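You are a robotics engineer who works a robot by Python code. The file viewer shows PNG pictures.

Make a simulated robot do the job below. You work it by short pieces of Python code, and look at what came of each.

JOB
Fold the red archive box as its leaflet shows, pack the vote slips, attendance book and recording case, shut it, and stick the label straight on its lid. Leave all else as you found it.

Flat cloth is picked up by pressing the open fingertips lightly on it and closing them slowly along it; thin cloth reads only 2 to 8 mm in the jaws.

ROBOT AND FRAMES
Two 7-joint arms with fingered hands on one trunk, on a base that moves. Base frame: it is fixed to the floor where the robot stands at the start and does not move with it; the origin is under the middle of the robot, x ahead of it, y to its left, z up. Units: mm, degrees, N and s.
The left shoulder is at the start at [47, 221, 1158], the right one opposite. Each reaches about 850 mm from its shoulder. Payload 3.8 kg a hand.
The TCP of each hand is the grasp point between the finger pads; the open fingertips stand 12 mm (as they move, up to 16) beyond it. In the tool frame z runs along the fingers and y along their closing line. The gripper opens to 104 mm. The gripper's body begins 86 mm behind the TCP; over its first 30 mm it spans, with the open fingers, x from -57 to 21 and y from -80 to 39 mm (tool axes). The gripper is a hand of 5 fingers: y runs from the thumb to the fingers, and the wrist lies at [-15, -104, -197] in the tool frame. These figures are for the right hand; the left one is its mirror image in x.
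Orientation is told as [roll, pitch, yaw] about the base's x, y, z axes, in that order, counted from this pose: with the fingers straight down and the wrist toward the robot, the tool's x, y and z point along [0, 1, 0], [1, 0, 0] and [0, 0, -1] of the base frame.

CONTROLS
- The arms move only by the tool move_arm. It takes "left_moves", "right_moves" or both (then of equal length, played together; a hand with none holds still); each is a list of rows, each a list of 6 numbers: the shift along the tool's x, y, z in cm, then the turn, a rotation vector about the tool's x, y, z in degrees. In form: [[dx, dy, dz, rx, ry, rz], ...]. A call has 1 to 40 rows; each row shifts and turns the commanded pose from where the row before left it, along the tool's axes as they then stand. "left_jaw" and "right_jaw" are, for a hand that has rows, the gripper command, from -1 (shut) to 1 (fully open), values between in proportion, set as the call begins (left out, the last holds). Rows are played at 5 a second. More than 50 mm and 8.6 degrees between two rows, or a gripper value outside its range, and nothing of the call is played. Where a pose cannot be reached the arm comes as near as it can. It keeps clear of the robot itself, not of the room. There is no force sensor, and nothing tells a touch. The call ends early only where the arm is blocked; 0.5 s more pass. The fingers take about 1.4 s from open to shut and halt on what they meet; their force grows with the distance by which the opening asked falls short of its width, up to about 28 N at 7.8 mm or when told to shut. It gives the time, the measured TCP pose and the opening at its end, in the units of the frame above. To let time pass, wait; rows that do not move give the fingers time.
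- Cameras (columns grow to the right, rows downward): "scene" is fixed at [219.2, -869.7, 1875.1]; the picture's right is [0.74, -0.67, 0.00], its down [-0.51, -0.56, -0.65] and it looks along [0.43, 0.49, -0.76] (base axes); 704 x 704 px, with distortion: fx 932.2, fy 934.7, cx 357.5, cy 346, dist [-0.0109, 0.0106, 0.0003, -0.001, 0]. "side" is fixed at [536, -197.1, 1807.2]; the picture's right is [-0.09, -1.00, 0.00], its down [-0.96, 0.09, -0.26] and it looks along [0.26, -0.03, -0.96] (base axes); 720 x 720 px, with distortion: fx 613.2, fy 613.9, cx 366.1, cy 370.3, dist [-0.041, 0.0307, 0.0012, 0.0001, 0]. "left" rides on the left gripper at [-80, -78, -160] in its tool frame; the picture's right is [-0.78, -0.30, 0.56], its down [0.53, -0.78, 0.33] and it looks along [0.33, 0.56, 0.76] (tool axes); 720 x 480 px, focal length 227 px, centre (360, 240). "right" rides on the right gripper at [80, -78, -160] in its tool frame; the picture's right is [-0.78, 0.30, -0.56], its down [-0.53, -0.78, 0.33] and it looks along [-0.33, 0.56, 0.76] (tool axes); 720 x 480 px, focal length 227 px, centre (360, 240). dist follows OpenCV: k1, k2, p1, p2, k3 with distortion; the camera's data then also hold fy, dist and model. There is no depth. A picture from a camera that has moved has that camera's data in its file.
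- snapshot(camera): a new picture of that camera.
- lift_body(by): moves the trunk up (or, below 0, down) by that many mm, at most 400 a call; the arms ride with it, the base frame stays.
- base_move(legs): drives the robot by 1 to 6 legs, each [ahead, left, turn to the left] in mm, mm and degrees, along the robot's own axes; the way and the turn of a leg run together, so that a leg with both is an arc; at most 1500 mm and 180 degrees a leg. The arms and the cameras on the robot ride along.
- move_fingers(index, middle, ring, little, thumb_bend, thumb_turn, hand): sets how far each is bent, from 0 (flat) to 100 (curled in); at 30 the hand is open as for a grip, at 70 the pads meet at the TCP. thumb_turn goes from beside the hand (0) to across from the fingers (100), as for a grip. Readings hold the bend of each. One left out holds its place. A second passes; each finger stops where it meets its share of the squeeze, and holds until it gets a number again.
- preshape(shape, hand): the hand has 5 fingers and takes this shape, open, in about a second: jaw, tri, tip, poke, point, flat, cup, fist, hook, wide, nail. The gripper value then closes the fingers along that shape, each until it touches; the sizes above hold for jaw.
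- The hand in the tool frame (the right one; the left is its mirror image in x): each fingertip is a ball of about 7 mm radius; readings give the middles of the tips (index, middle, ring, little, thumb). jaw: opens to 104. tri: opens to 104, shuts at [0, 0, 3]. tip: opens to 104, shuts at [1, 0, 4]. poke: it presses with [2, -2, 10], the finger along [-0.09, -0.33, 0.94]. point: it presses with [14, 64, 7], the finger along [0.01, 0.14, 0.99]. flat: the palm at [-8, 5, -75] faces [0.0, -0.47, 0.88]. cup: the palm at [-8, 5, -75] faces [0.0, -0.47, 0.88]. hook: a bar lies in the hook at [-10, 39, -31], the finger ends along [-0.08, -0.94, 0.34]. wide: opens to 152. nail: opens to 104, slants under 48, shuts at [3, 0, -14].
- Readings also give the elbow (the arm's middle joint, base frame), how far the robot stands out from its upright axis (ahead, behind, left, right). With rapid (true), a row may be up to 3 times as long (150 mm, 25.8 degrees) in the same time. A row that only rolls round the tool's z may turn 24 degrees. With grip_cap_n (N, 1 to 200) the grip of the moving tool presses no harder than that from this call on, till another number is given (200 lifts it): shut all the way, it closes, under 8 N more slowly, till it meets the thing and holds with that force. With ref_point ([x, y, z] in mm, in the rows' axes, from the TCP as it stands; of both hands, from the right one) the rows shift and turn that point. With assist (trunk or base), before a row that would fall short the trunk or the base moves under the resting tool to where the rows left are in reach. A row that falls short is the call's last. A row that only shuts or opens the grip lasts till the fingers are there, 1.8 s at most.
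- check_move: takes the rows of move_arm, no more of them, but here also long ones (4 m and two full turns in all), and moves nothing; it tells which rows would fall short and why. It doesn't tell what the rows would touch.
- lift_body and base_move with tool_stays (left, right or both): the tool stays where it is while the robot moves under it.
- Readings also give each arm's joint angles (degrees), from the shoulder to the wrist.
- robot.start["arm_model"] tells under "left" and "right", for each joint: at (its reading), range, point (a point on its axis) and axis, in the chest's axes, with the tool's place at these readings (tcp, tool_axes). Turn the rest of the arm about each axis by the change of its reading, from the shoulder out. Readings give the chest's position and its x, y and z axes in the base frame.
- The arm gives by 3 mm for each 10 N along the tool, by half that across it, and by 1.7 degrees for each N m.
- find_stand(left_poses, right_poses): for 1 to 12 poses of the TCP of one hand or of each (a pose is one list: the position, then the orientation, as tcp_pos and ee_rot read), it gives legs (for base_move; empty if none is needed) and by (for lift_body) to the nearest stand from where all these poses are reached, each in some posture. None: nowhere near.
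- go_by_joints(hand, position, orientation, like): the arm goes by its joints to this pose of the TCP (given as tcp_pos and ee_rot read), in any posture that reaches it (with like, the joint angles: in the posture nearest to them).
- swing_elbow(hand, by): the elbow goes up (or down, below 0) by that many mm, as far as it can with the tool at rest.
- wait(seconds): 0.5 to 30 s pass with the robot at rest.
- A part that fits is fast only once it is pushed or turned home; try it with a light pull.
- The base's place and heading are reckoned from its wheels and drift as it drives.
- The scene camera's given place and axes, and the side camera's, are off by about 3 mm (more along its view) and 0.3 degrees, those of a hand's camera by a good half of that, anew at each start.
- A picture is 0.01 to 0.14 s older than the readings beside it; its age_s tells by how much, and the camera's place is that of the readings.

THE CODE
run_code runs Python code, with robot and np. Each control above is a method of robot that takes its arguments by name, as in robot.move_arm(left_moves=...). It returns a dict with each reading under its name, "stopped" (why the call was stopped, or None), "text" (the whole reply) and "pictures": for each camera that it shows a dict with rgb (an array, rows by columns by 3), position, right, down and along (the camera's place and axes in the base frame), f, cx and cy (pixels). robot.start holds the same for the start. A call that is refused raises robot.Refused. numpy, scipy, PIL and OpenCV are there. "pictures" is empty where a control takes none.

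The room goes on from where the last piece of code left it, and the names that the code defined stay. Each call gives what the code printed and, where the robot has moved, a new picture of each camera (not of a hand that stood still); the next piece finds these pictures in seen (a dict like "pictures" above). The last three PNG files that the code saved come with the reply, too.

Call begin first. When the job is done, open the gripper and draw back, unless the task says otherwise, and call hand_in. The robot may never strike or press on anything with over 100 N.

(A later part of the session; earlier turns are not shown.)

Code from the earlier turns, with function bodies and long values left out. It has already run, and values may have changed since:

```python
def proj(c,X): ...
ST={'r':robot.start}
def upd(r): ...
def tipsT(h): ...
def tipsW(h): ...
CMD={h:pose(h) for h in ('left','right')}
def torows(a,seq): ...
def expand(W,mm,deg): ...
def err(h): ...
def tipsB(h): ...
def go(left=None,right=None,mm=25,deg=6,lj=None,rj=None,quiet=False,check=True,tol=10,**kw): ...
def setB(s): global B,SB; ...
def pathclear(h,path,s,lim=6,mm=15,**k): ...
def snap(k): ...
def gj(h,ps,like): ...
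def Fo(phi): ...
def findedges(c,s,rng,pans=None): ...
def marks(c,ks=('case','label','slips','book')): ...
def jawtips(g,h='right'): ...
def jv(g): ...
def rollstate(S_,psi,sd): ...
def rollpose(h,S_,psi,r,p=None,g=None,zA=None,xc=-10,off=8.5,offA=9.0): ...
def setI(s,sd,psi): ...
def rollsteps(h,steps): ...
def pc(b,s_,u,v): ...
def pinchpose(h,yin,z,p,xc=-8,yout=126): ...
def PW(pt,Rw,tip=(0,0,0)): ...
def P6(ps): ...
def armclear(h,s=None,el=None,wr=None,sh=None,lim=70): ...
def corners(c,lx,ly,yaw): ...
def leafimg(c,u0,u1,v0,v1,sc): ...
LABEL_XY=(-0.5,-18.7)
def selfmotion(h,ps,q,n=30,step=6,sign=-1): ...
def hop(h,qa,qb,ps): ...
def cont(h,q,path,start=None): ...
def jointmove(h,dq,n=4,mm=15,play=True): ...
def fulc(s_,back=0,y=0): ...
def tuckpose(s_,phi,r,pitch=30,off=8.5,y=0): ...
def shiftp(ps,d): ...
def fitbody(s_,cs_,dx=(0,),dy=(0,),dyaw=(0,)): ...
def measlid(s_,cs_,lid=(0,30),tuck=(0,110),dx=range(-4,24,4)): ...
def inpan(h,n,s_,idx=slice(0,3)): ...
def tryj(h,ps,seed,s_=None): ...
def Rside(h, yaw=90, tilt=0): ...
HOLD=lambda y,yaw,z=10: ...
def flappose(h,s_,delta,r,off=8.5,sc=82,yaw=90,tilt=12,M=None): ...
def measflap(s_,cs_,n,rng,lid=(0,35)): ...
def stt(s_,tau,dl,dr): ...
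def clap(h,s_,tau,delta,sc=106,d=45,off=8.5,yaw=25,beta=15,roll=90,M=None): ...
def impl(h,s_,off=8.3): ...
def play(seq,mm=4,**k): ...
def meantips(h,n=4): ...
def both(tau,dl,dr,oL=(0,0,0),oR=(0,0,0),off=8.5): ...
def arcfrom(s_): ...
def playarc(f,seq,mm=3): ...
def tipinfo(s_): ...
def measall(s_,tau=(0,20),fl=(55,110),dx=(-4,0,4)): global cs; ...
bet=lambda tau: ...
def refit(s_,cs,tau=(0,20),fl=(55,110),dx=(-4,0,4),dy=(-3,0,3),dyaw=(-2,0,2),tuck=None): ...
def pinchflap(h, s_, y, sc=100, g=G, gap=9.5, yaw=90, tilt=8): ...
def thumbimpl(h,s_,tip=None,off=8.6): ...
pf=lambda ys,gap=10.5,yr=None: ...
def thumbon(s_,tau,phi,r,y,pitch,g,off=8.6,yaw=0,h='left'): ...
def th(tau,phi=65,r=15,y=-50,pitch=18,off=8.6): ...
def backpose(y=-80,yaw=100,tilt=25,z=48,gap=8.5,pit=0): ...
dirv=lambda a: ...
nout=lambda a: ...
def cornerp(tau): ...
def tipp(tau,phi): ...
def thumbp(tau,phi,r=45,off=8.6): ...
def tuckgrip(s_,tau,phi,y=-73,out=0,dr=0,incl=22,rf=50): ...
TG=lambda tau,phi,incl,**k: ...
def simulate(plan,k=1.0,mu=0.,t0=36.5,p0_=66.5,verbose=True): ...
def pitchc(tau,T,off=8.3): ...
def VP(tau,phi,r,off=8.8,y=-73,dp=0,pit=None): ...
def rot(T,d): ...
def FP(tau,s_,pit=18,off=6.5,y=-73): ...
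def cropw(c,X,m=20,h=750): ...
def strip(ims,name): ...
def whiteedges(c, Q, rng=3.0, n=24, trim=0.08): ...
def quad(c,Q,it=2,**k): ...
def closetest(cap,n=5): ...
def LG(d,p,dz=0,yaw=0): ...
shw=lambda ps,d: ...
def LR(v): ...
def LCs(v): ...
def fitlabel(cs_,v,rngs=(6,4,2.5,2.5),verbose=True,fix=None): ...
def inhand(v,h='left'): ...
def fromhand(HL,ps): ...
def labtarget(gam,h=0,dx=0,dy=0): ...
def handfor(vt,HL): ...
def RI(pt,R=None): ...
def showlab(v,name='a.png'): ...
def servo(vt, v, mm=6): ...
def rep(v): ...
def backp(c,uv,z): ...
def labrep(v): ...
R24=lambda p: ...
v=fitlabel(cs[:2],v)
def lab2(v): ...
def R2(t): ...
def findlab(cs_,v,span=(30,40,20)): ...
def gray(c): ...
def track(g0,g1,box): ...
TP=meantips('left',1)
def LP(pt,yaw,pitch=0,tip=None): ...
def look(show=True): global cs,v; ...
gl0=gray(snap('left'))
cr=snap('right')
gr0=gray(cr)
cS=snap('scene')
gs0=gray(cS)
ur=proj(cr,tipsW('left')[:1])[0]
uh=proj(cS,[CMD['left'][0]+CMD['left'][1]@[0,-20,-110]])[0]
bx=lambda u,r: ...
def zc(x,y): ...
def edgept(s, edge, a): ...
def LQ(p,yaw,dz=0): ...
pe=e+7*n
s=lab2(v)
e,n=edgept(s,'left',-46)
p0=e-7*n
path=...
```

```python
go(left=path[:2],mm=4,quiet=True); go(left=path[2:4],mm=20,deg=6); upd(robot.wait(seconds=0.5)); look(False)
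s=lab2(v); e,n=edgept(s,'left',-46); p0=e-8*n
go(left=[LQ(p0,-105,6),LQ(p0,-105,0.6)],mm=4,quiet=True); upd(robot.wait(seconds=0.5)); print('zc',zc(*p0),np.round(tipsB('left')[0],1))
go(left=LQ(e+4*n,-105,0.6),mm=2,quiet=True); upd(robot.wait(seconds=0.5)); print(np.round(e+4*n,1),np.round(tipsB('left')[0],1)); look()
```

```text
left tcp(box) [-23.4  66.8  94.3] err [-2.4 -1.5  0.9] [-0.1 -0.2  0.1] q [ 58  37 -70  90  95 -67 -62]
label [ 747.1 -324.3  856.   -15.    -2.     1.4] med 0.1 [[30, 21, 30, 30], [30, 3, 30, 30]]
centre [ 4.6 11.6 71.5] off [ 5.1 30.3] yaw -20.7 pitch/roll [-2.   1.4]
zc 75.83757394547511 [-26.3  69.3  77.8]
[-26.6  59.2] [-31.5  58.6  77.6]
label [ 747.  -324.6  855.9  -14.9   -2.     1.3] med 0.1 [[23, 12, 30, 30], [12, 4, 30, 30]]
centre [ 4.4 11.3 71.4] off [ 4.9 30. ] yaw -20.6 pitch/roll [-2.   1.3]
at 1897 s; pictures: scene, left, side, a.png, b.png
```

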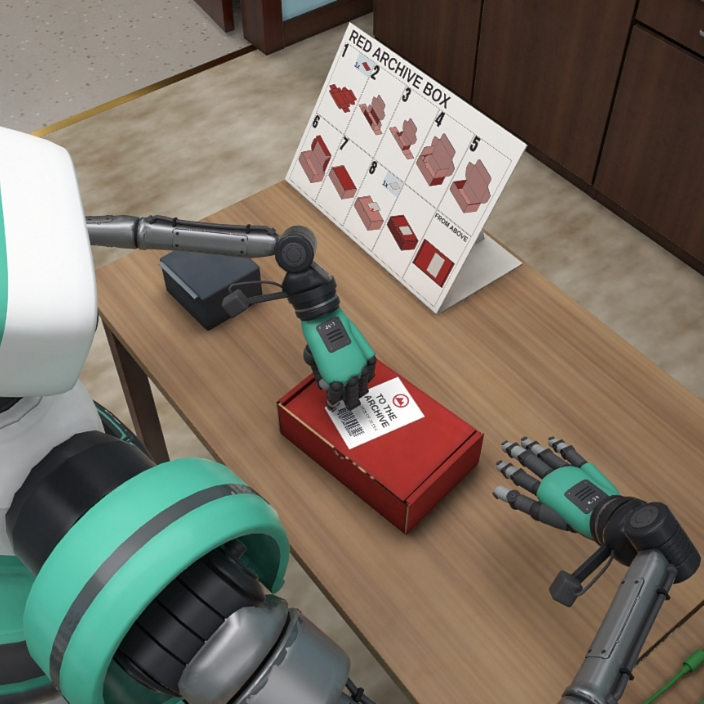

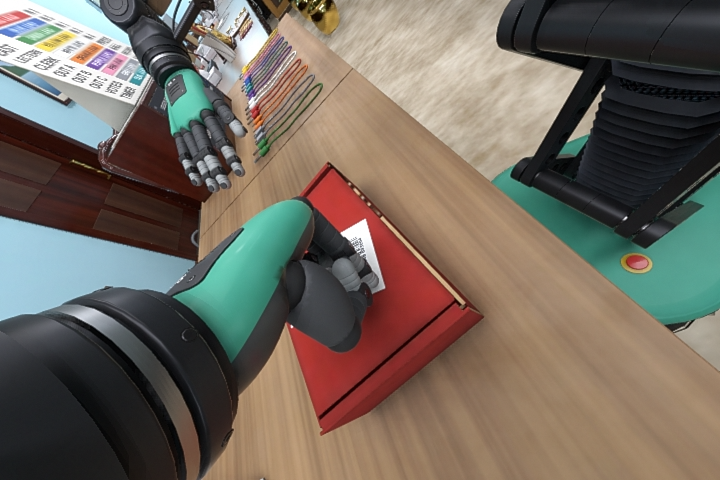

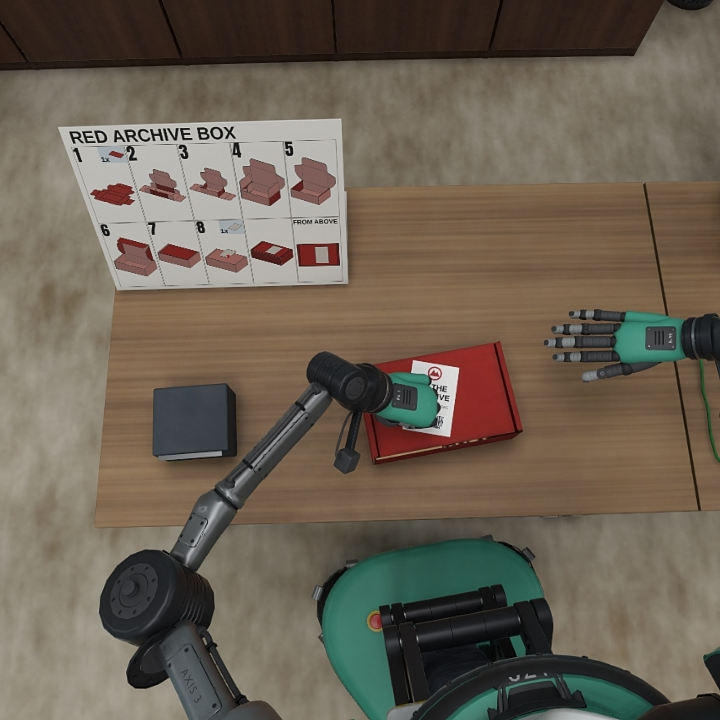

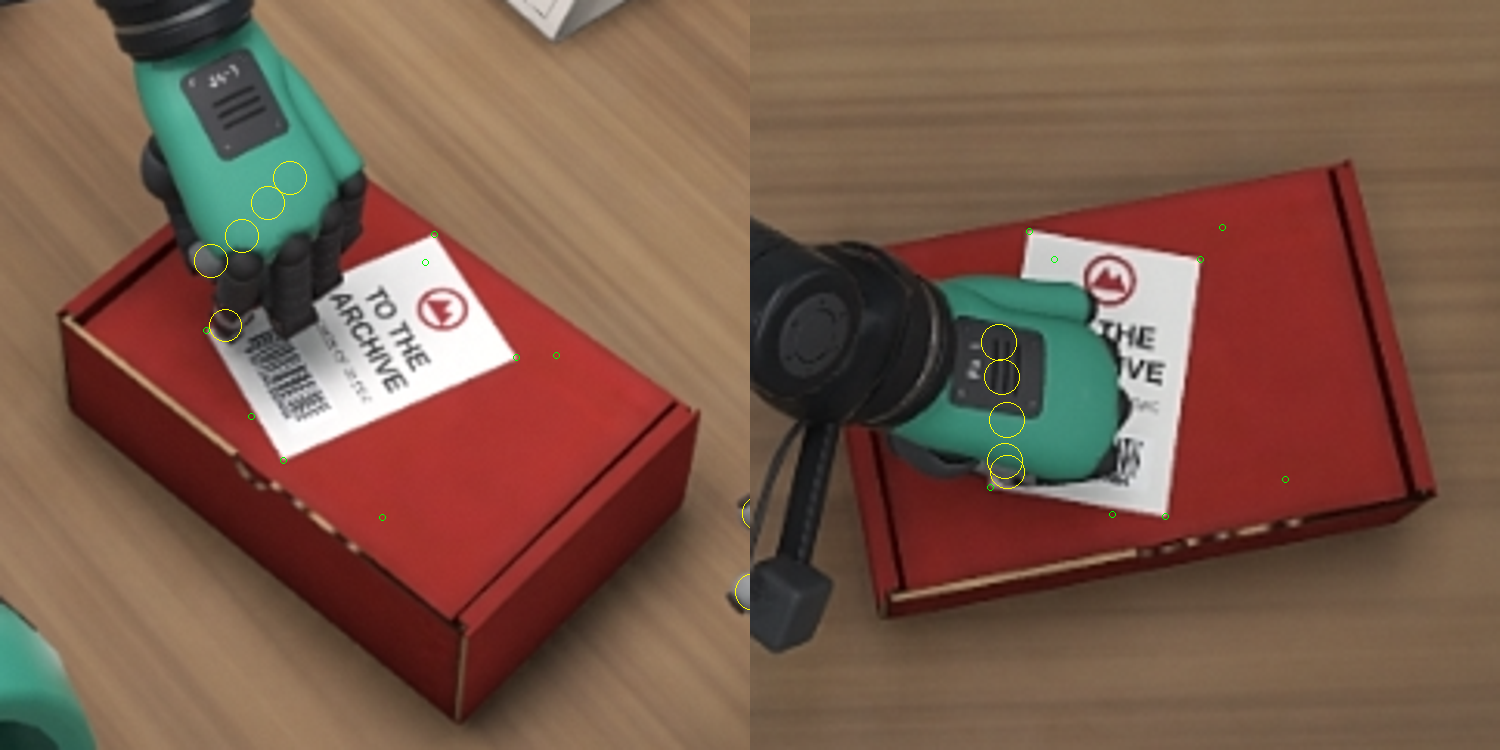

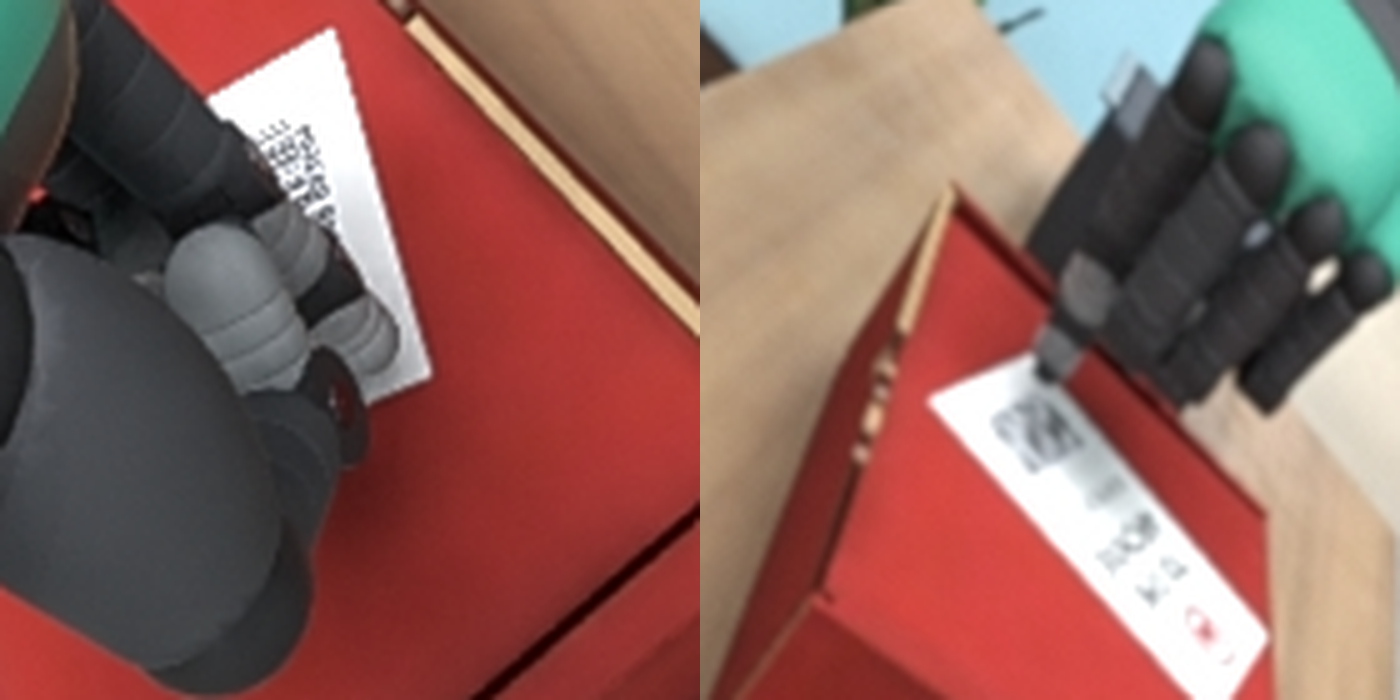

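```python
DZ=-1.2
go(left=LQ(e+4*n,-105,5),mm=4,quiet=True)
s=lab2(v); e,n=edgept(s,'left',-43); p0=e-9*n
go(left=[LQ(p0,-105,5),LQ(p0,-105,DZ)],mm=4,quiet=True); upd(robot.wait(seconds=0.5)); print('zc',zc(*p0),np.round(tipsB('left')[0],1))
for d in (0,5):
    go(left=LQ(e+d*n,-105,DZ),mm=2,quiet=True); upd(robot.wait(seconds=0.5)); print(np.round(e+d*n,1),np.round(tipsB('left')[0],1)); look()
pcur=e+5*n
```

```text
zc 75.93591796758946 [-25.3  69.6  76.3]
[-22.7  61.5] [-26.2  60.2  76.7]
label [ 746.4 -330.4  855.7  -11.4   -2.1    1.1] med 0.09 [[30, 14, 30, 30], [20, 3, 30, 30]]
centre [ 3.2  5.6 71.2] off [ 3.7 24.3] yaw -17.1 pitch/roll [-2.1  1.1]
[-24.5  56.8] [-28.9  55.3  77.2]
label [ 745.9 -333.7  856.    -9.4   -2.1    1.1] med 0.1 [[30, 16, 30, 30], [20, 3, 30, 30]]
centre [ 2.4  2.4 71.5] off [ 2.9 21.1] yaw -15.1 pitch/roll [-2.1  1.1]
at 1904 s; pictures: scene, left, side, a.png, b.png
```

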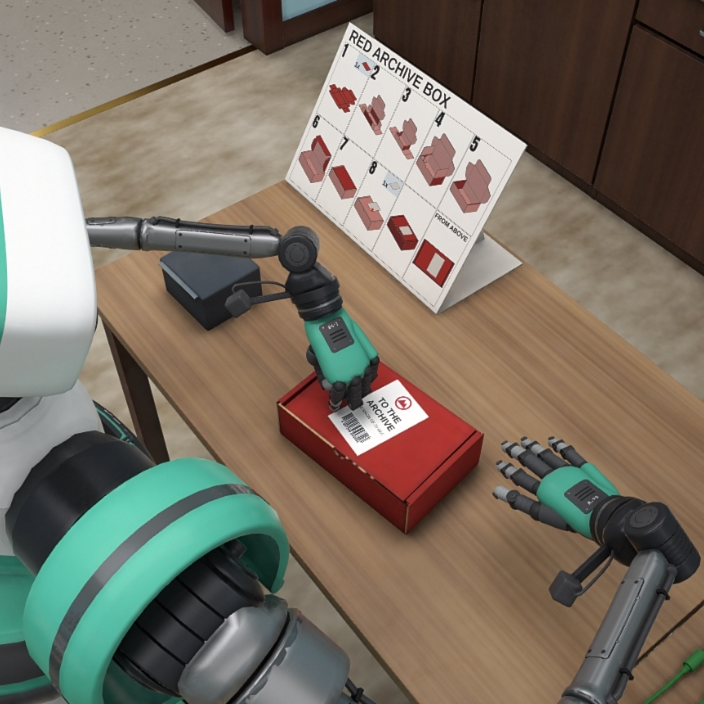

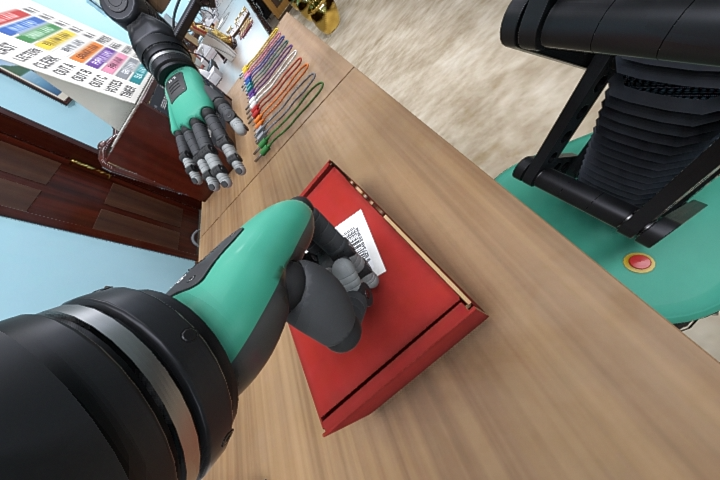

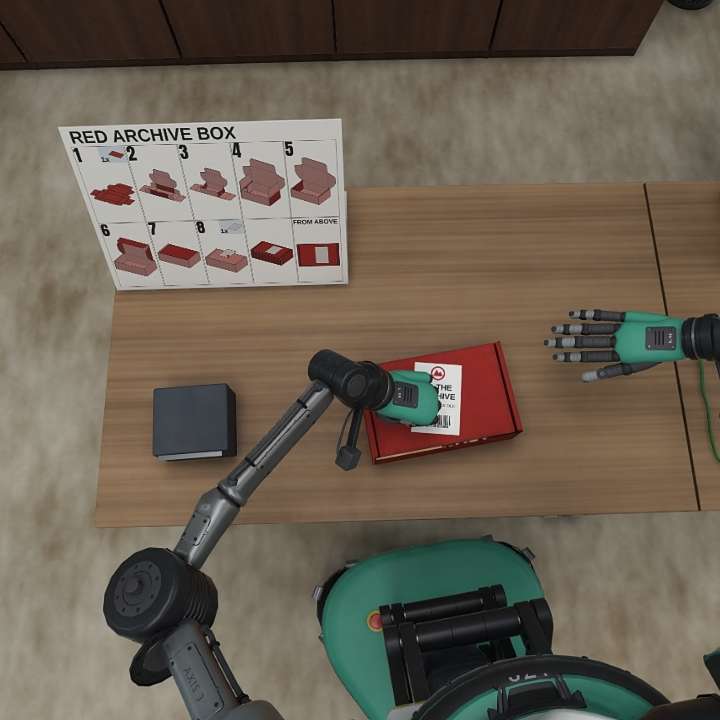

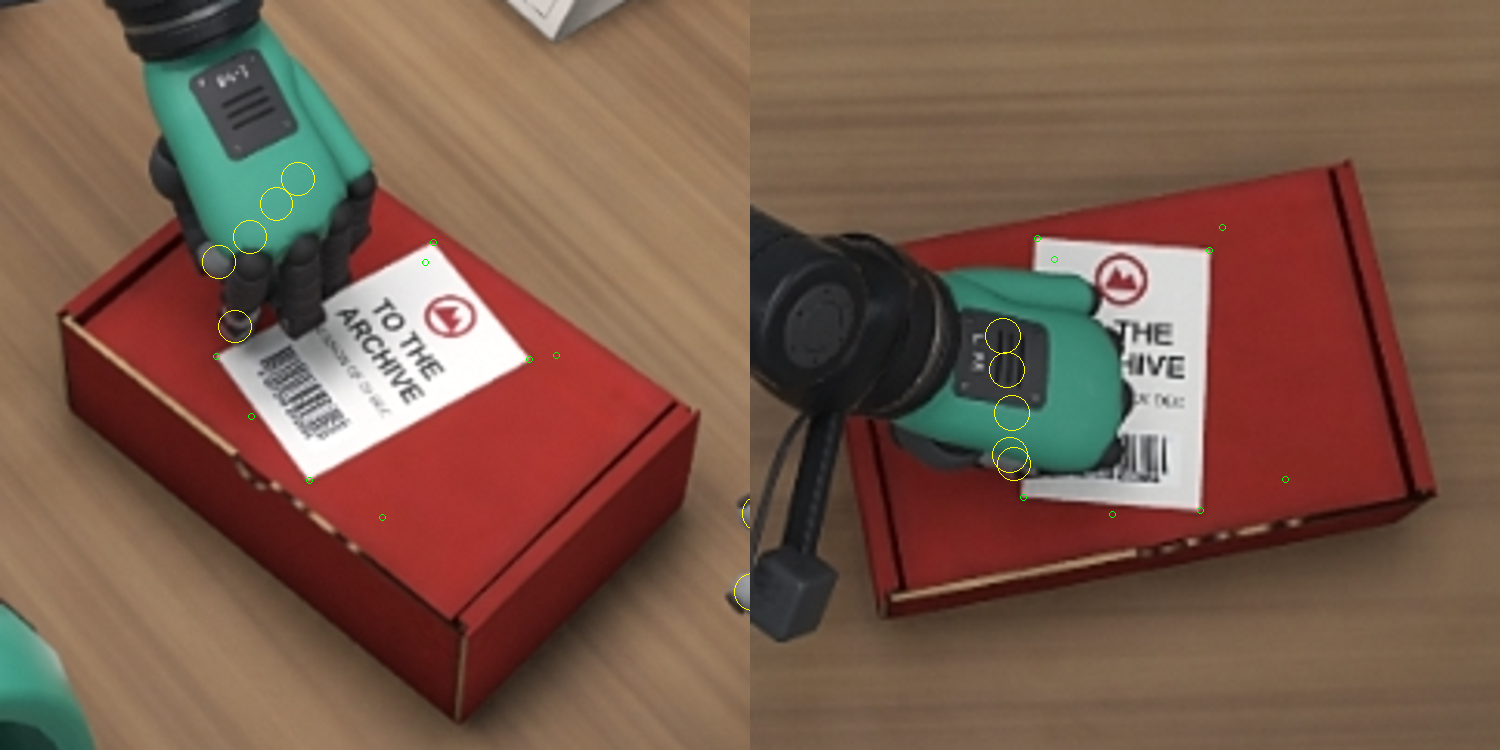

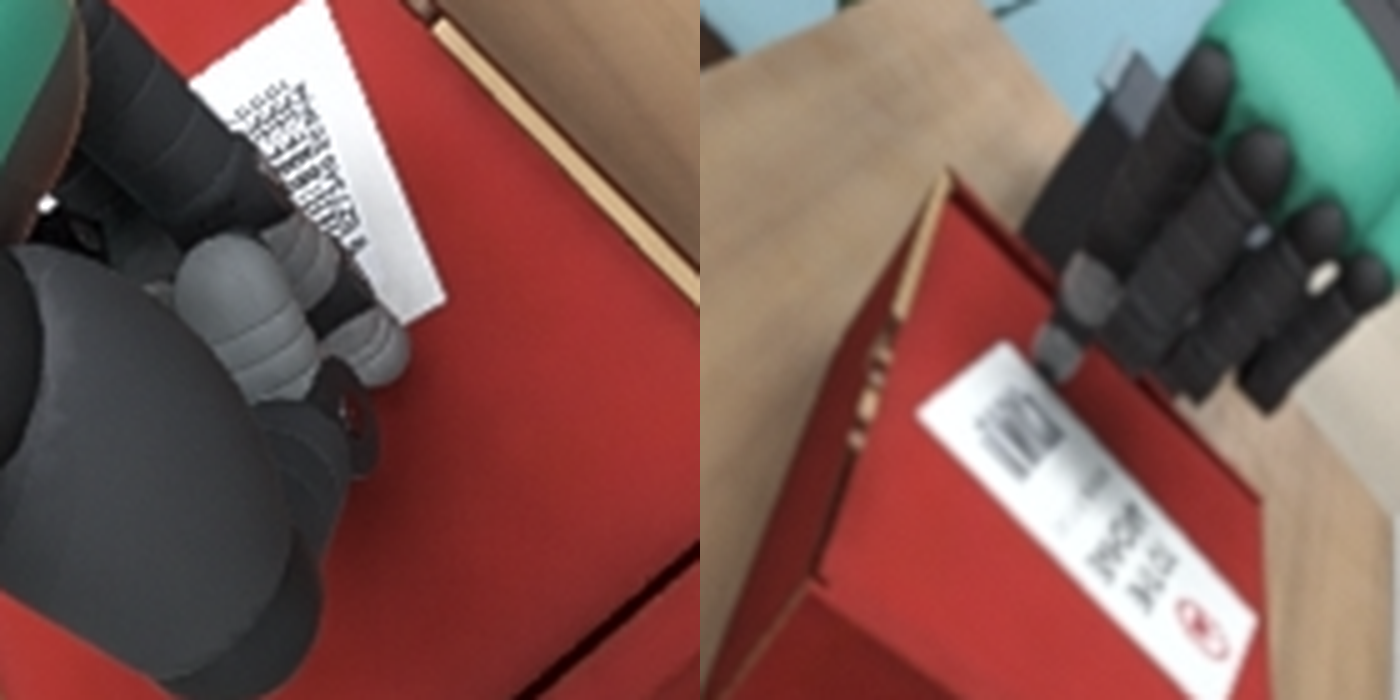

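```python
RHO2=4200.
def leftpush(a,dl,yaw):
    s=lab2(v); n=R2(s[2])@np.array([0,-1.]); c=s[:2]+dl*n; th=s[2]+np.degrees(-a*dl/RHO2)
    p=c+R2(th)@np.array([a+3.9,45.5]); go(left=LQ(p,yaw,DZ),mm=2,deg=2,quiet=True); upd(robot.wait(seconds=0.5)); return p
# shift along the edge, a little off it
s=lab2(v); go(left=[LQ(s[:2]+R2(s[2])@np.array([-41,48.]),-105,DZ),LQ(s[:2]+R2(s[2])@np.array([-47,48.]),-104,DZ)],mm=2,quiet=True)
for i in range(5):
    s=lab2(v); dy=s[1]-LABEL_XY[1]
    if dy<2.5: break
    a=float(np.clip(RHO2*np.radians(s[2])/dy,-51,51)); dl=min(4,dy-1)
    pcur=leftpush(a,dl,-90+s[2]+1); print(i,'a',round(a,1),np.round(pcur,1),np.round(tipsB('left')[0],1)); look(i>=4)
    if s[1]-lab2(v)[1]<0.4*dl: print('did not follow'); break
look()
```

```text
0 a -51.0 [-35.   53.1] [-37.9  49.9  76.4]
label [ 745.4 -337.9  855.7   -6.    -2.1    1. ] med 0.09 [[25, 14, 30, 30], [16, 5, 30, 30]]
centre [ 1.5 -1.8 71.2] off [ 2.  16.9] yaw -11.7 pitch/roll [-2.1  1. ]
1 a -50.8 [-38.5  46.5] [-42.5  43.7  76.2]
label [ 745.1 -342.3  855.8   -2.7   -2.1    0.8] med 0.1 [[25, 13, 30, 30], [14, 5, 30, 30]]
centre [ 0.8 -6.1 71.3] off [ 1.3 12.6] yaw -8.4 pitch/roll [-2.1  0.8]
2 a -49.1 [-40.2  39.8] [-44.6  35.8  74.8]
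label [ 745.6 -346.6  855.7    0.7   -2.1    0.7] med 0.1 [[23, 12, 30, 30], [13, 5, 30, 30]]
centre [  0.8 -10.5  71.2] off [1.3 8.2] yaw -5.0 pitch/roll [-2.1  0.7]
3 a -45.0 [-38.5  32.8] [-44.2  34.   77.1]
label [ 745.7 -347.1  855.7    1.1   -2.1    0.6] med 0.09 [[27, 9, 30, 30], [16, 5, 30, 30]]
centre [  0.9 -10.9  71.2] off [1.4 7.8] yaw -4.6 pitch/roll [-2.1  0.6]
did not follow
label [ 745.7 -347.1  855.7    1.1   -2.1    0.6] med 0.1 [[27, 9, 30, 30], [16, 5, 30, 30]]
centre [  0.9 -10.9  71.2] off [1.4 7.8] yaw -4.6 pitch/roll [-2.1  0.6]
at 1912 s; pictures: scene, left, side, a.png, b.png
```

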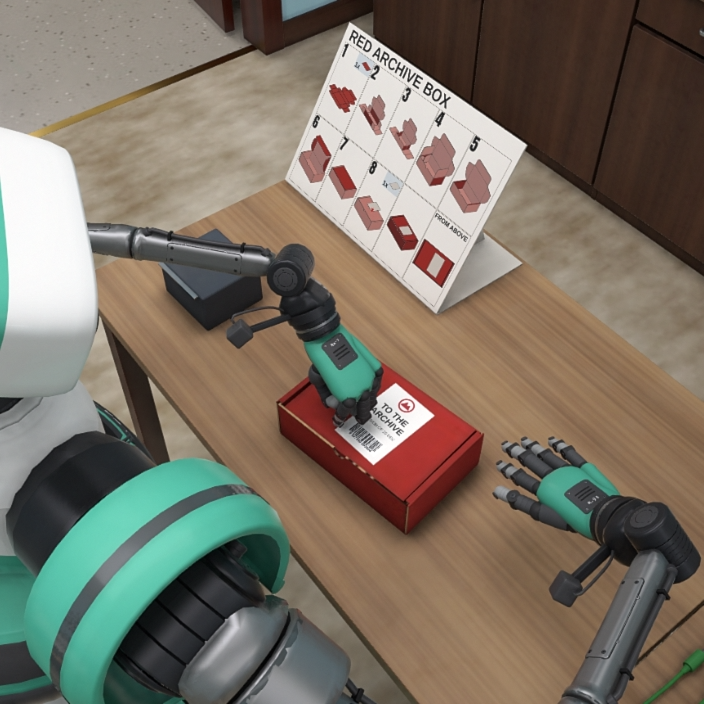

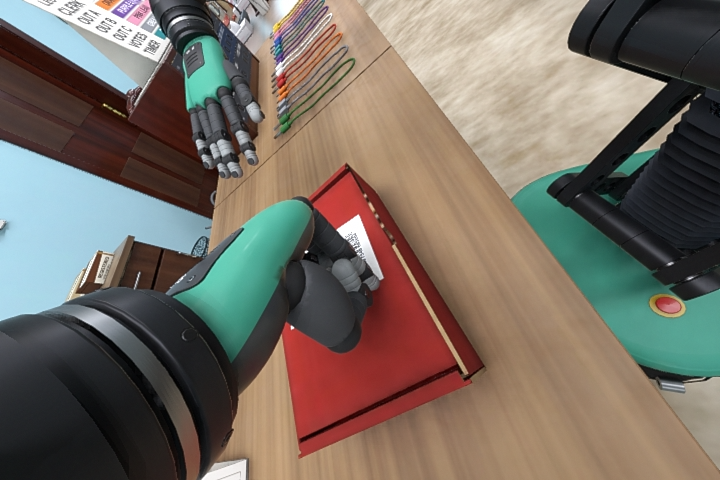

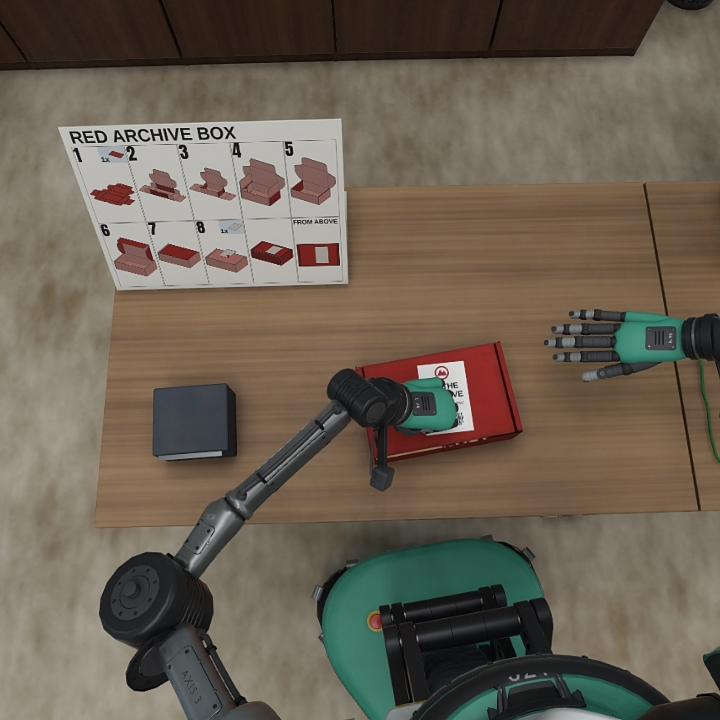

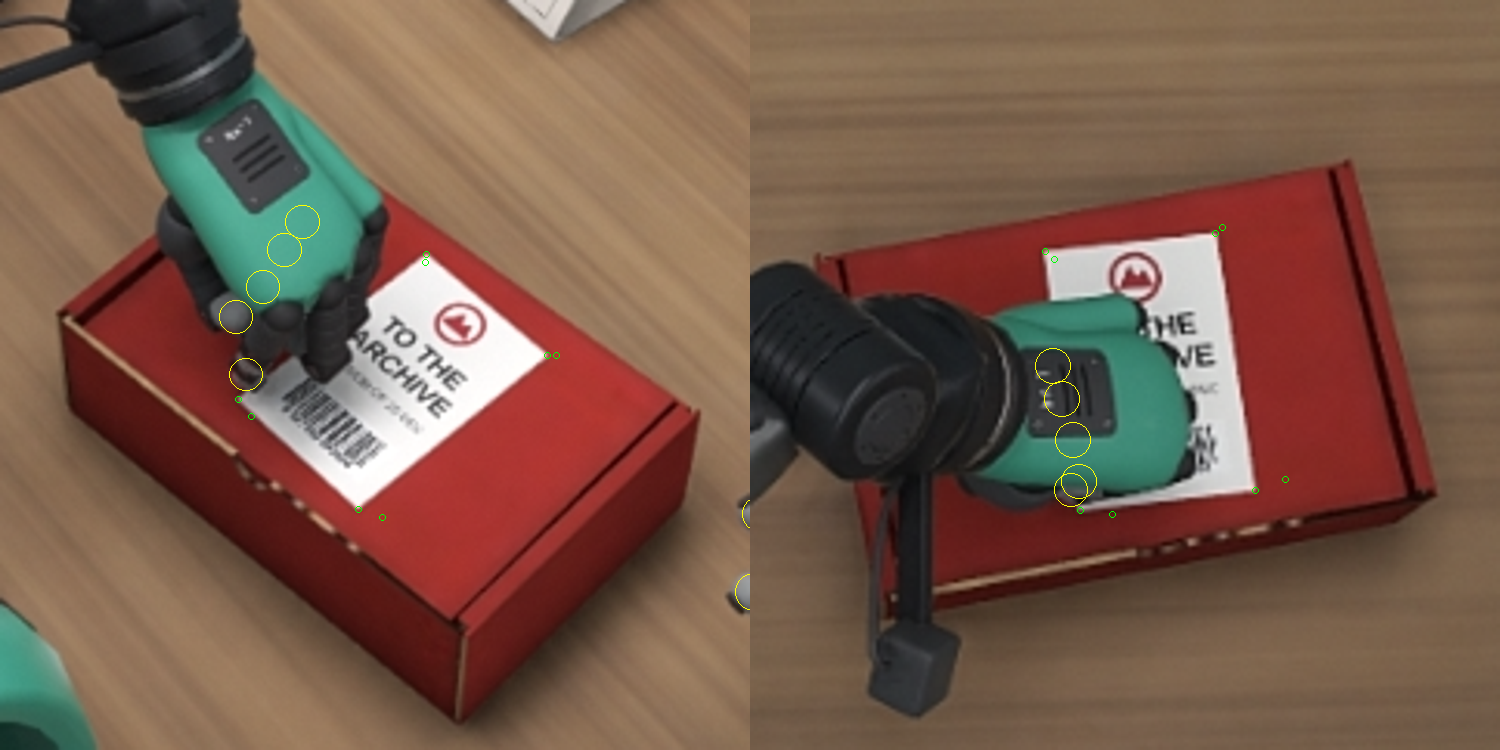

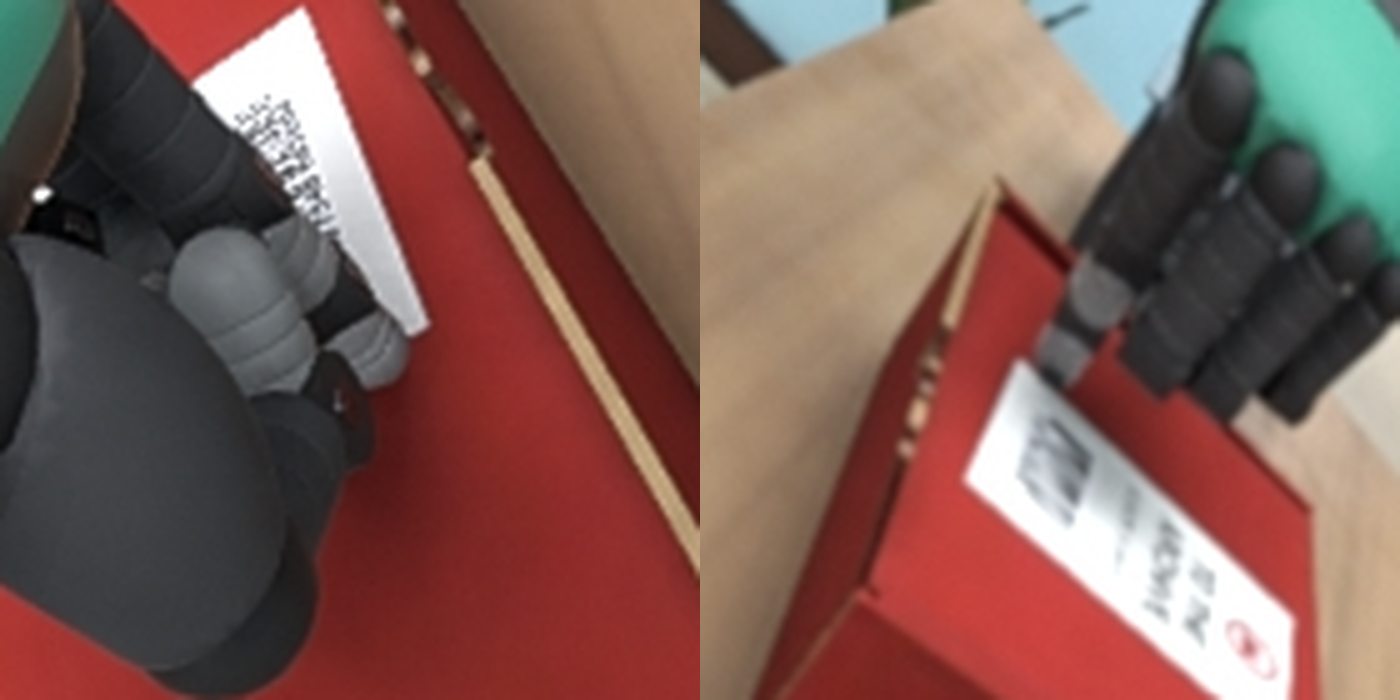

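```python
print(ST['r']['left_bend'],np.round(tipsT('left')[0],1),TP[0],err('left'))
go(left=[LQ([-40,39],-94,DZ),LQ([-40,42],-94,5)],mm=2.5,quiet=True); upd(robot.wait(seconds=0.5)); look(False)
print(np.round(tipsB('left')[0],1),np.round([-40,42,zc(-40,42)+5],1))
DZ=-0.6
s=lab2(v); a=float(np.clip(RHO2*np.radians(s[2])/(s[1]-LABEL_XY[1]),-51,51))*0.93; p0=s[:2]+R2(s[2])@np.array([a+3.9,50])
go(left=[LQ(p0,-93,5),LQ(p0,-93,DZ)],mm=3,quiet=True); upd(robot.wait(seconds=0.5)); print('a',a,np.round(p0,1),np.round(tipsB('left')[0],1))
pcur=leftpush(a,4,-93); print(np.round(pcur,1),np.round(tipsB('left')[0],1)); look()
```

```text
[71.0, 93.0, 95.0, 96.0, 100.0, 100.0] [-2.8 -2.   1.9] [-1.9 -0.7  2.6] (array([-5. , -0.2,  2.5]), array([ 0.2,  0.1, -0.1]))
label [ 745.7 -347.   855.8    1.1   -2.1    0.8] med 0.1 [[30, 15, 30, 30], [20, 5, 30, 30]]
centre [  0.9 -10.9  71.3] off [1.4 7.8] yaw -4.6 pitch/roll [-2.1  0.8]
[-45.5  43.   82.2] [-40.   42.   80.1]
a -40.39530717327815 [-31.5  41.9] [-35.5  41.6  76.3]
[-34.   32.2] [-38.7  33.3  76.9]
label [ 745.7 -347.   855.6    1.    -2.2    0.5] med 0.09 [[30, 9, 30, 30], [15, 3, 30, 30]]
centre [  0.9 -10.9  71.1] off [1.4 7.8] yaw -4.7 pitch/roll [-2.2  0.5]
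at 1918 s; pictures: scene, left, side, a.png, b.png
```

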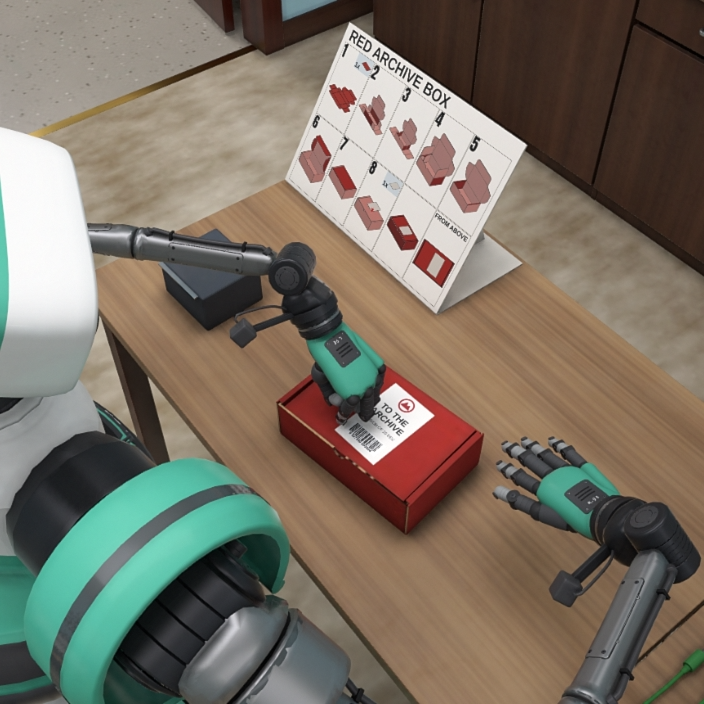

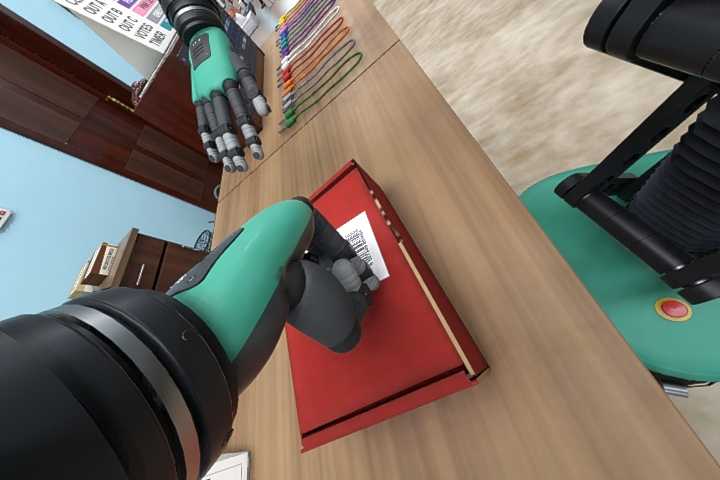

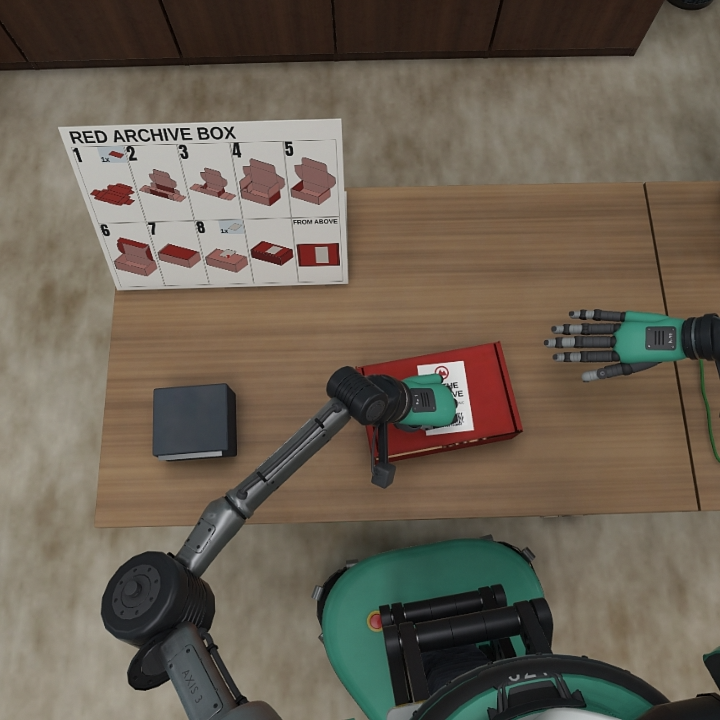

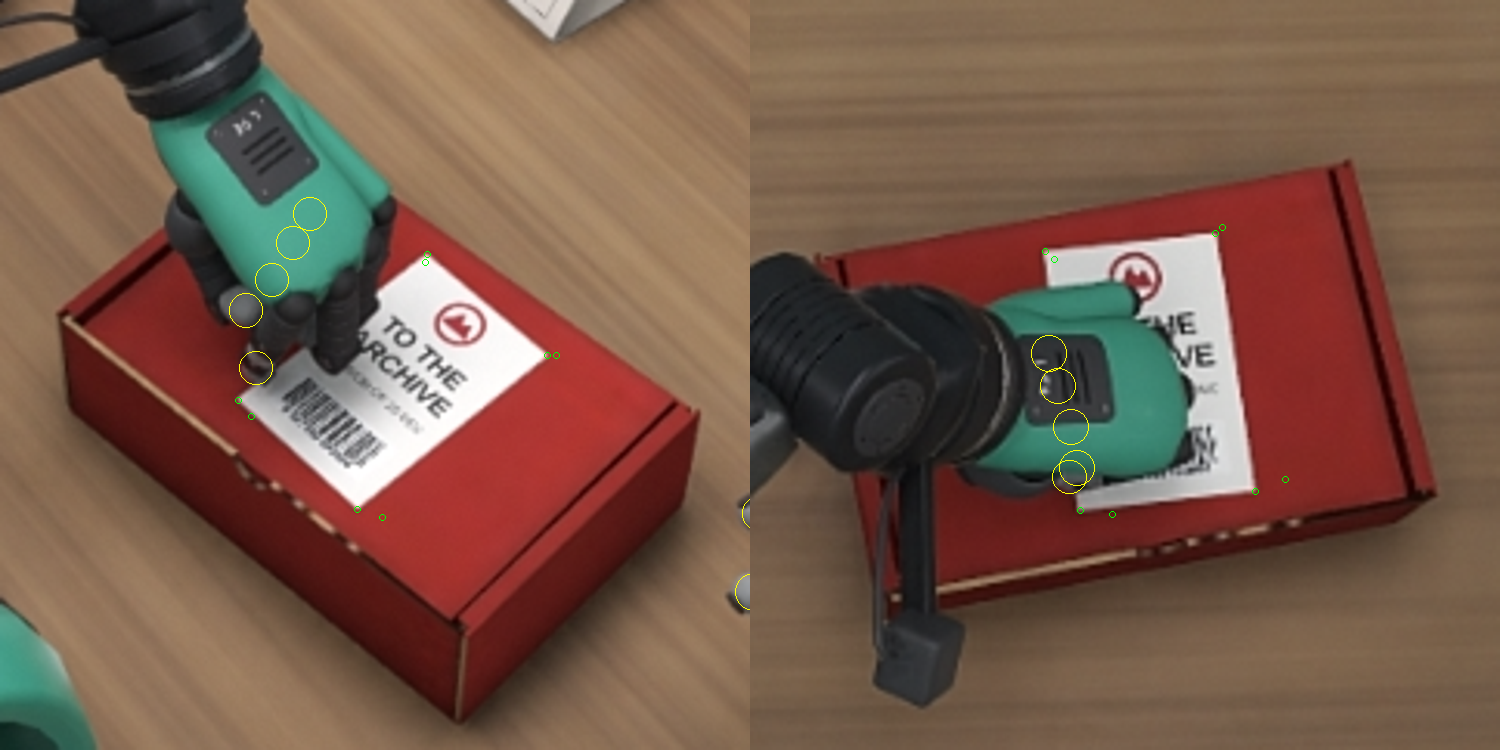

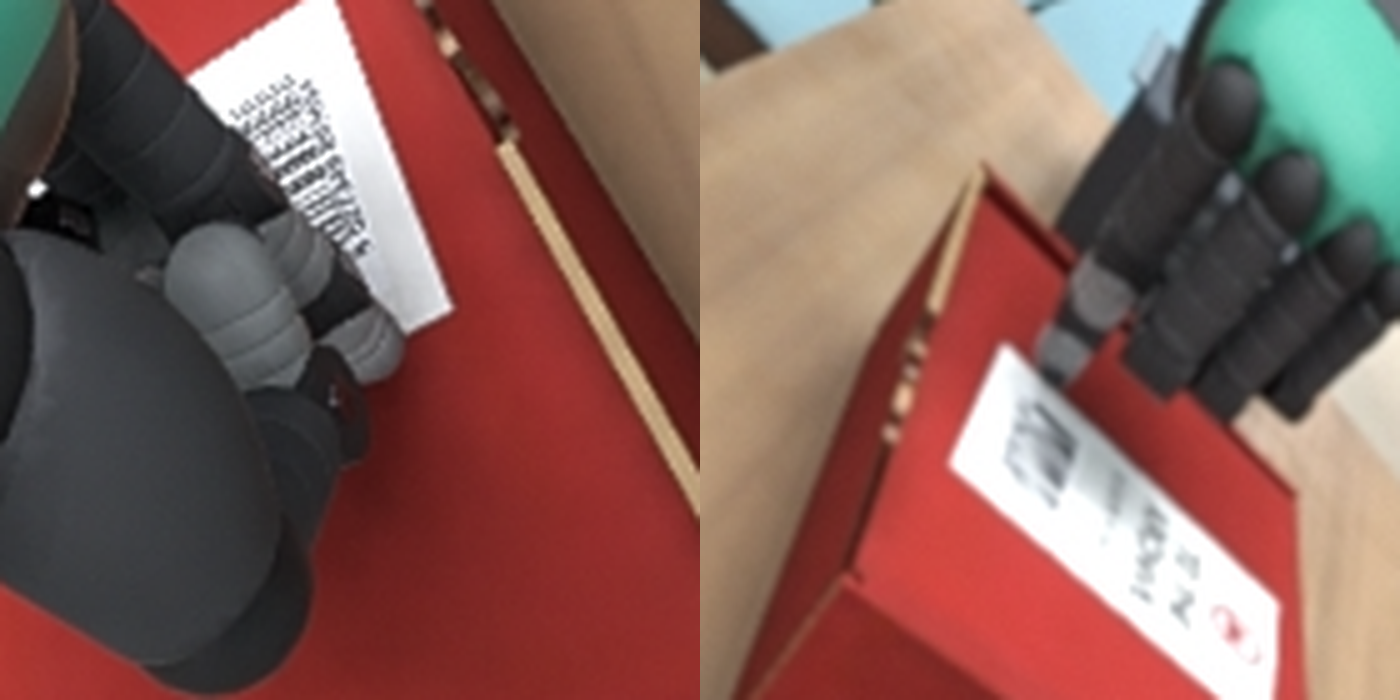

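```python
go(left=[LQ([-34,38],-93,DZ),LQ([-34,41],-93,6),LQ([-40,41],-93,18)],mm=3,quiet=True)
s=lab2(v); e,n=edgept(s,'near',-28); p0=e-6.0*n; print(np.round(e,1),np.round(p0,1))
path=[LQ([-50,10],-50,22),LQ(p0,-8,15)]
pathclear('left',path,SB,lim=12,tips=TP)
go(left=path,mm=20,deg=6); upd(robot.wait(seconds=0.5)); print(np.round(tipsB('left')[0],1),np.round([*p0,zc(*p0)+15],1)); look()
```

```text
[-57.7 -34.2] [-63.7 -33.7]
path {'F': ('tip0', 11.7), 'lid': ('tip0', 11.1)} reach 385 444
left tcp(box) [-66.3 -33.8  93.8] err [-3.6 -1.9  2.2] [-0.2 -0.2  0.3] q [ 43  19 -73 112   9 -90  70]
[-68.7 -36.2  91.9] [-63.7 -33.7  89. ]
label [ 745.9 -346.7  854.8    0.8   -2.7    0.3] med 0.09 [[0, 5, 30, 29], [11, 30, 30, 16]]
centre [  1.1 -10.6  70.3] off [1.6 8.1] yaw -4.9 pitch/roll [-2.7  0.3]
at 1925 s; pictures: scene, left, side, a.png, b.png
```

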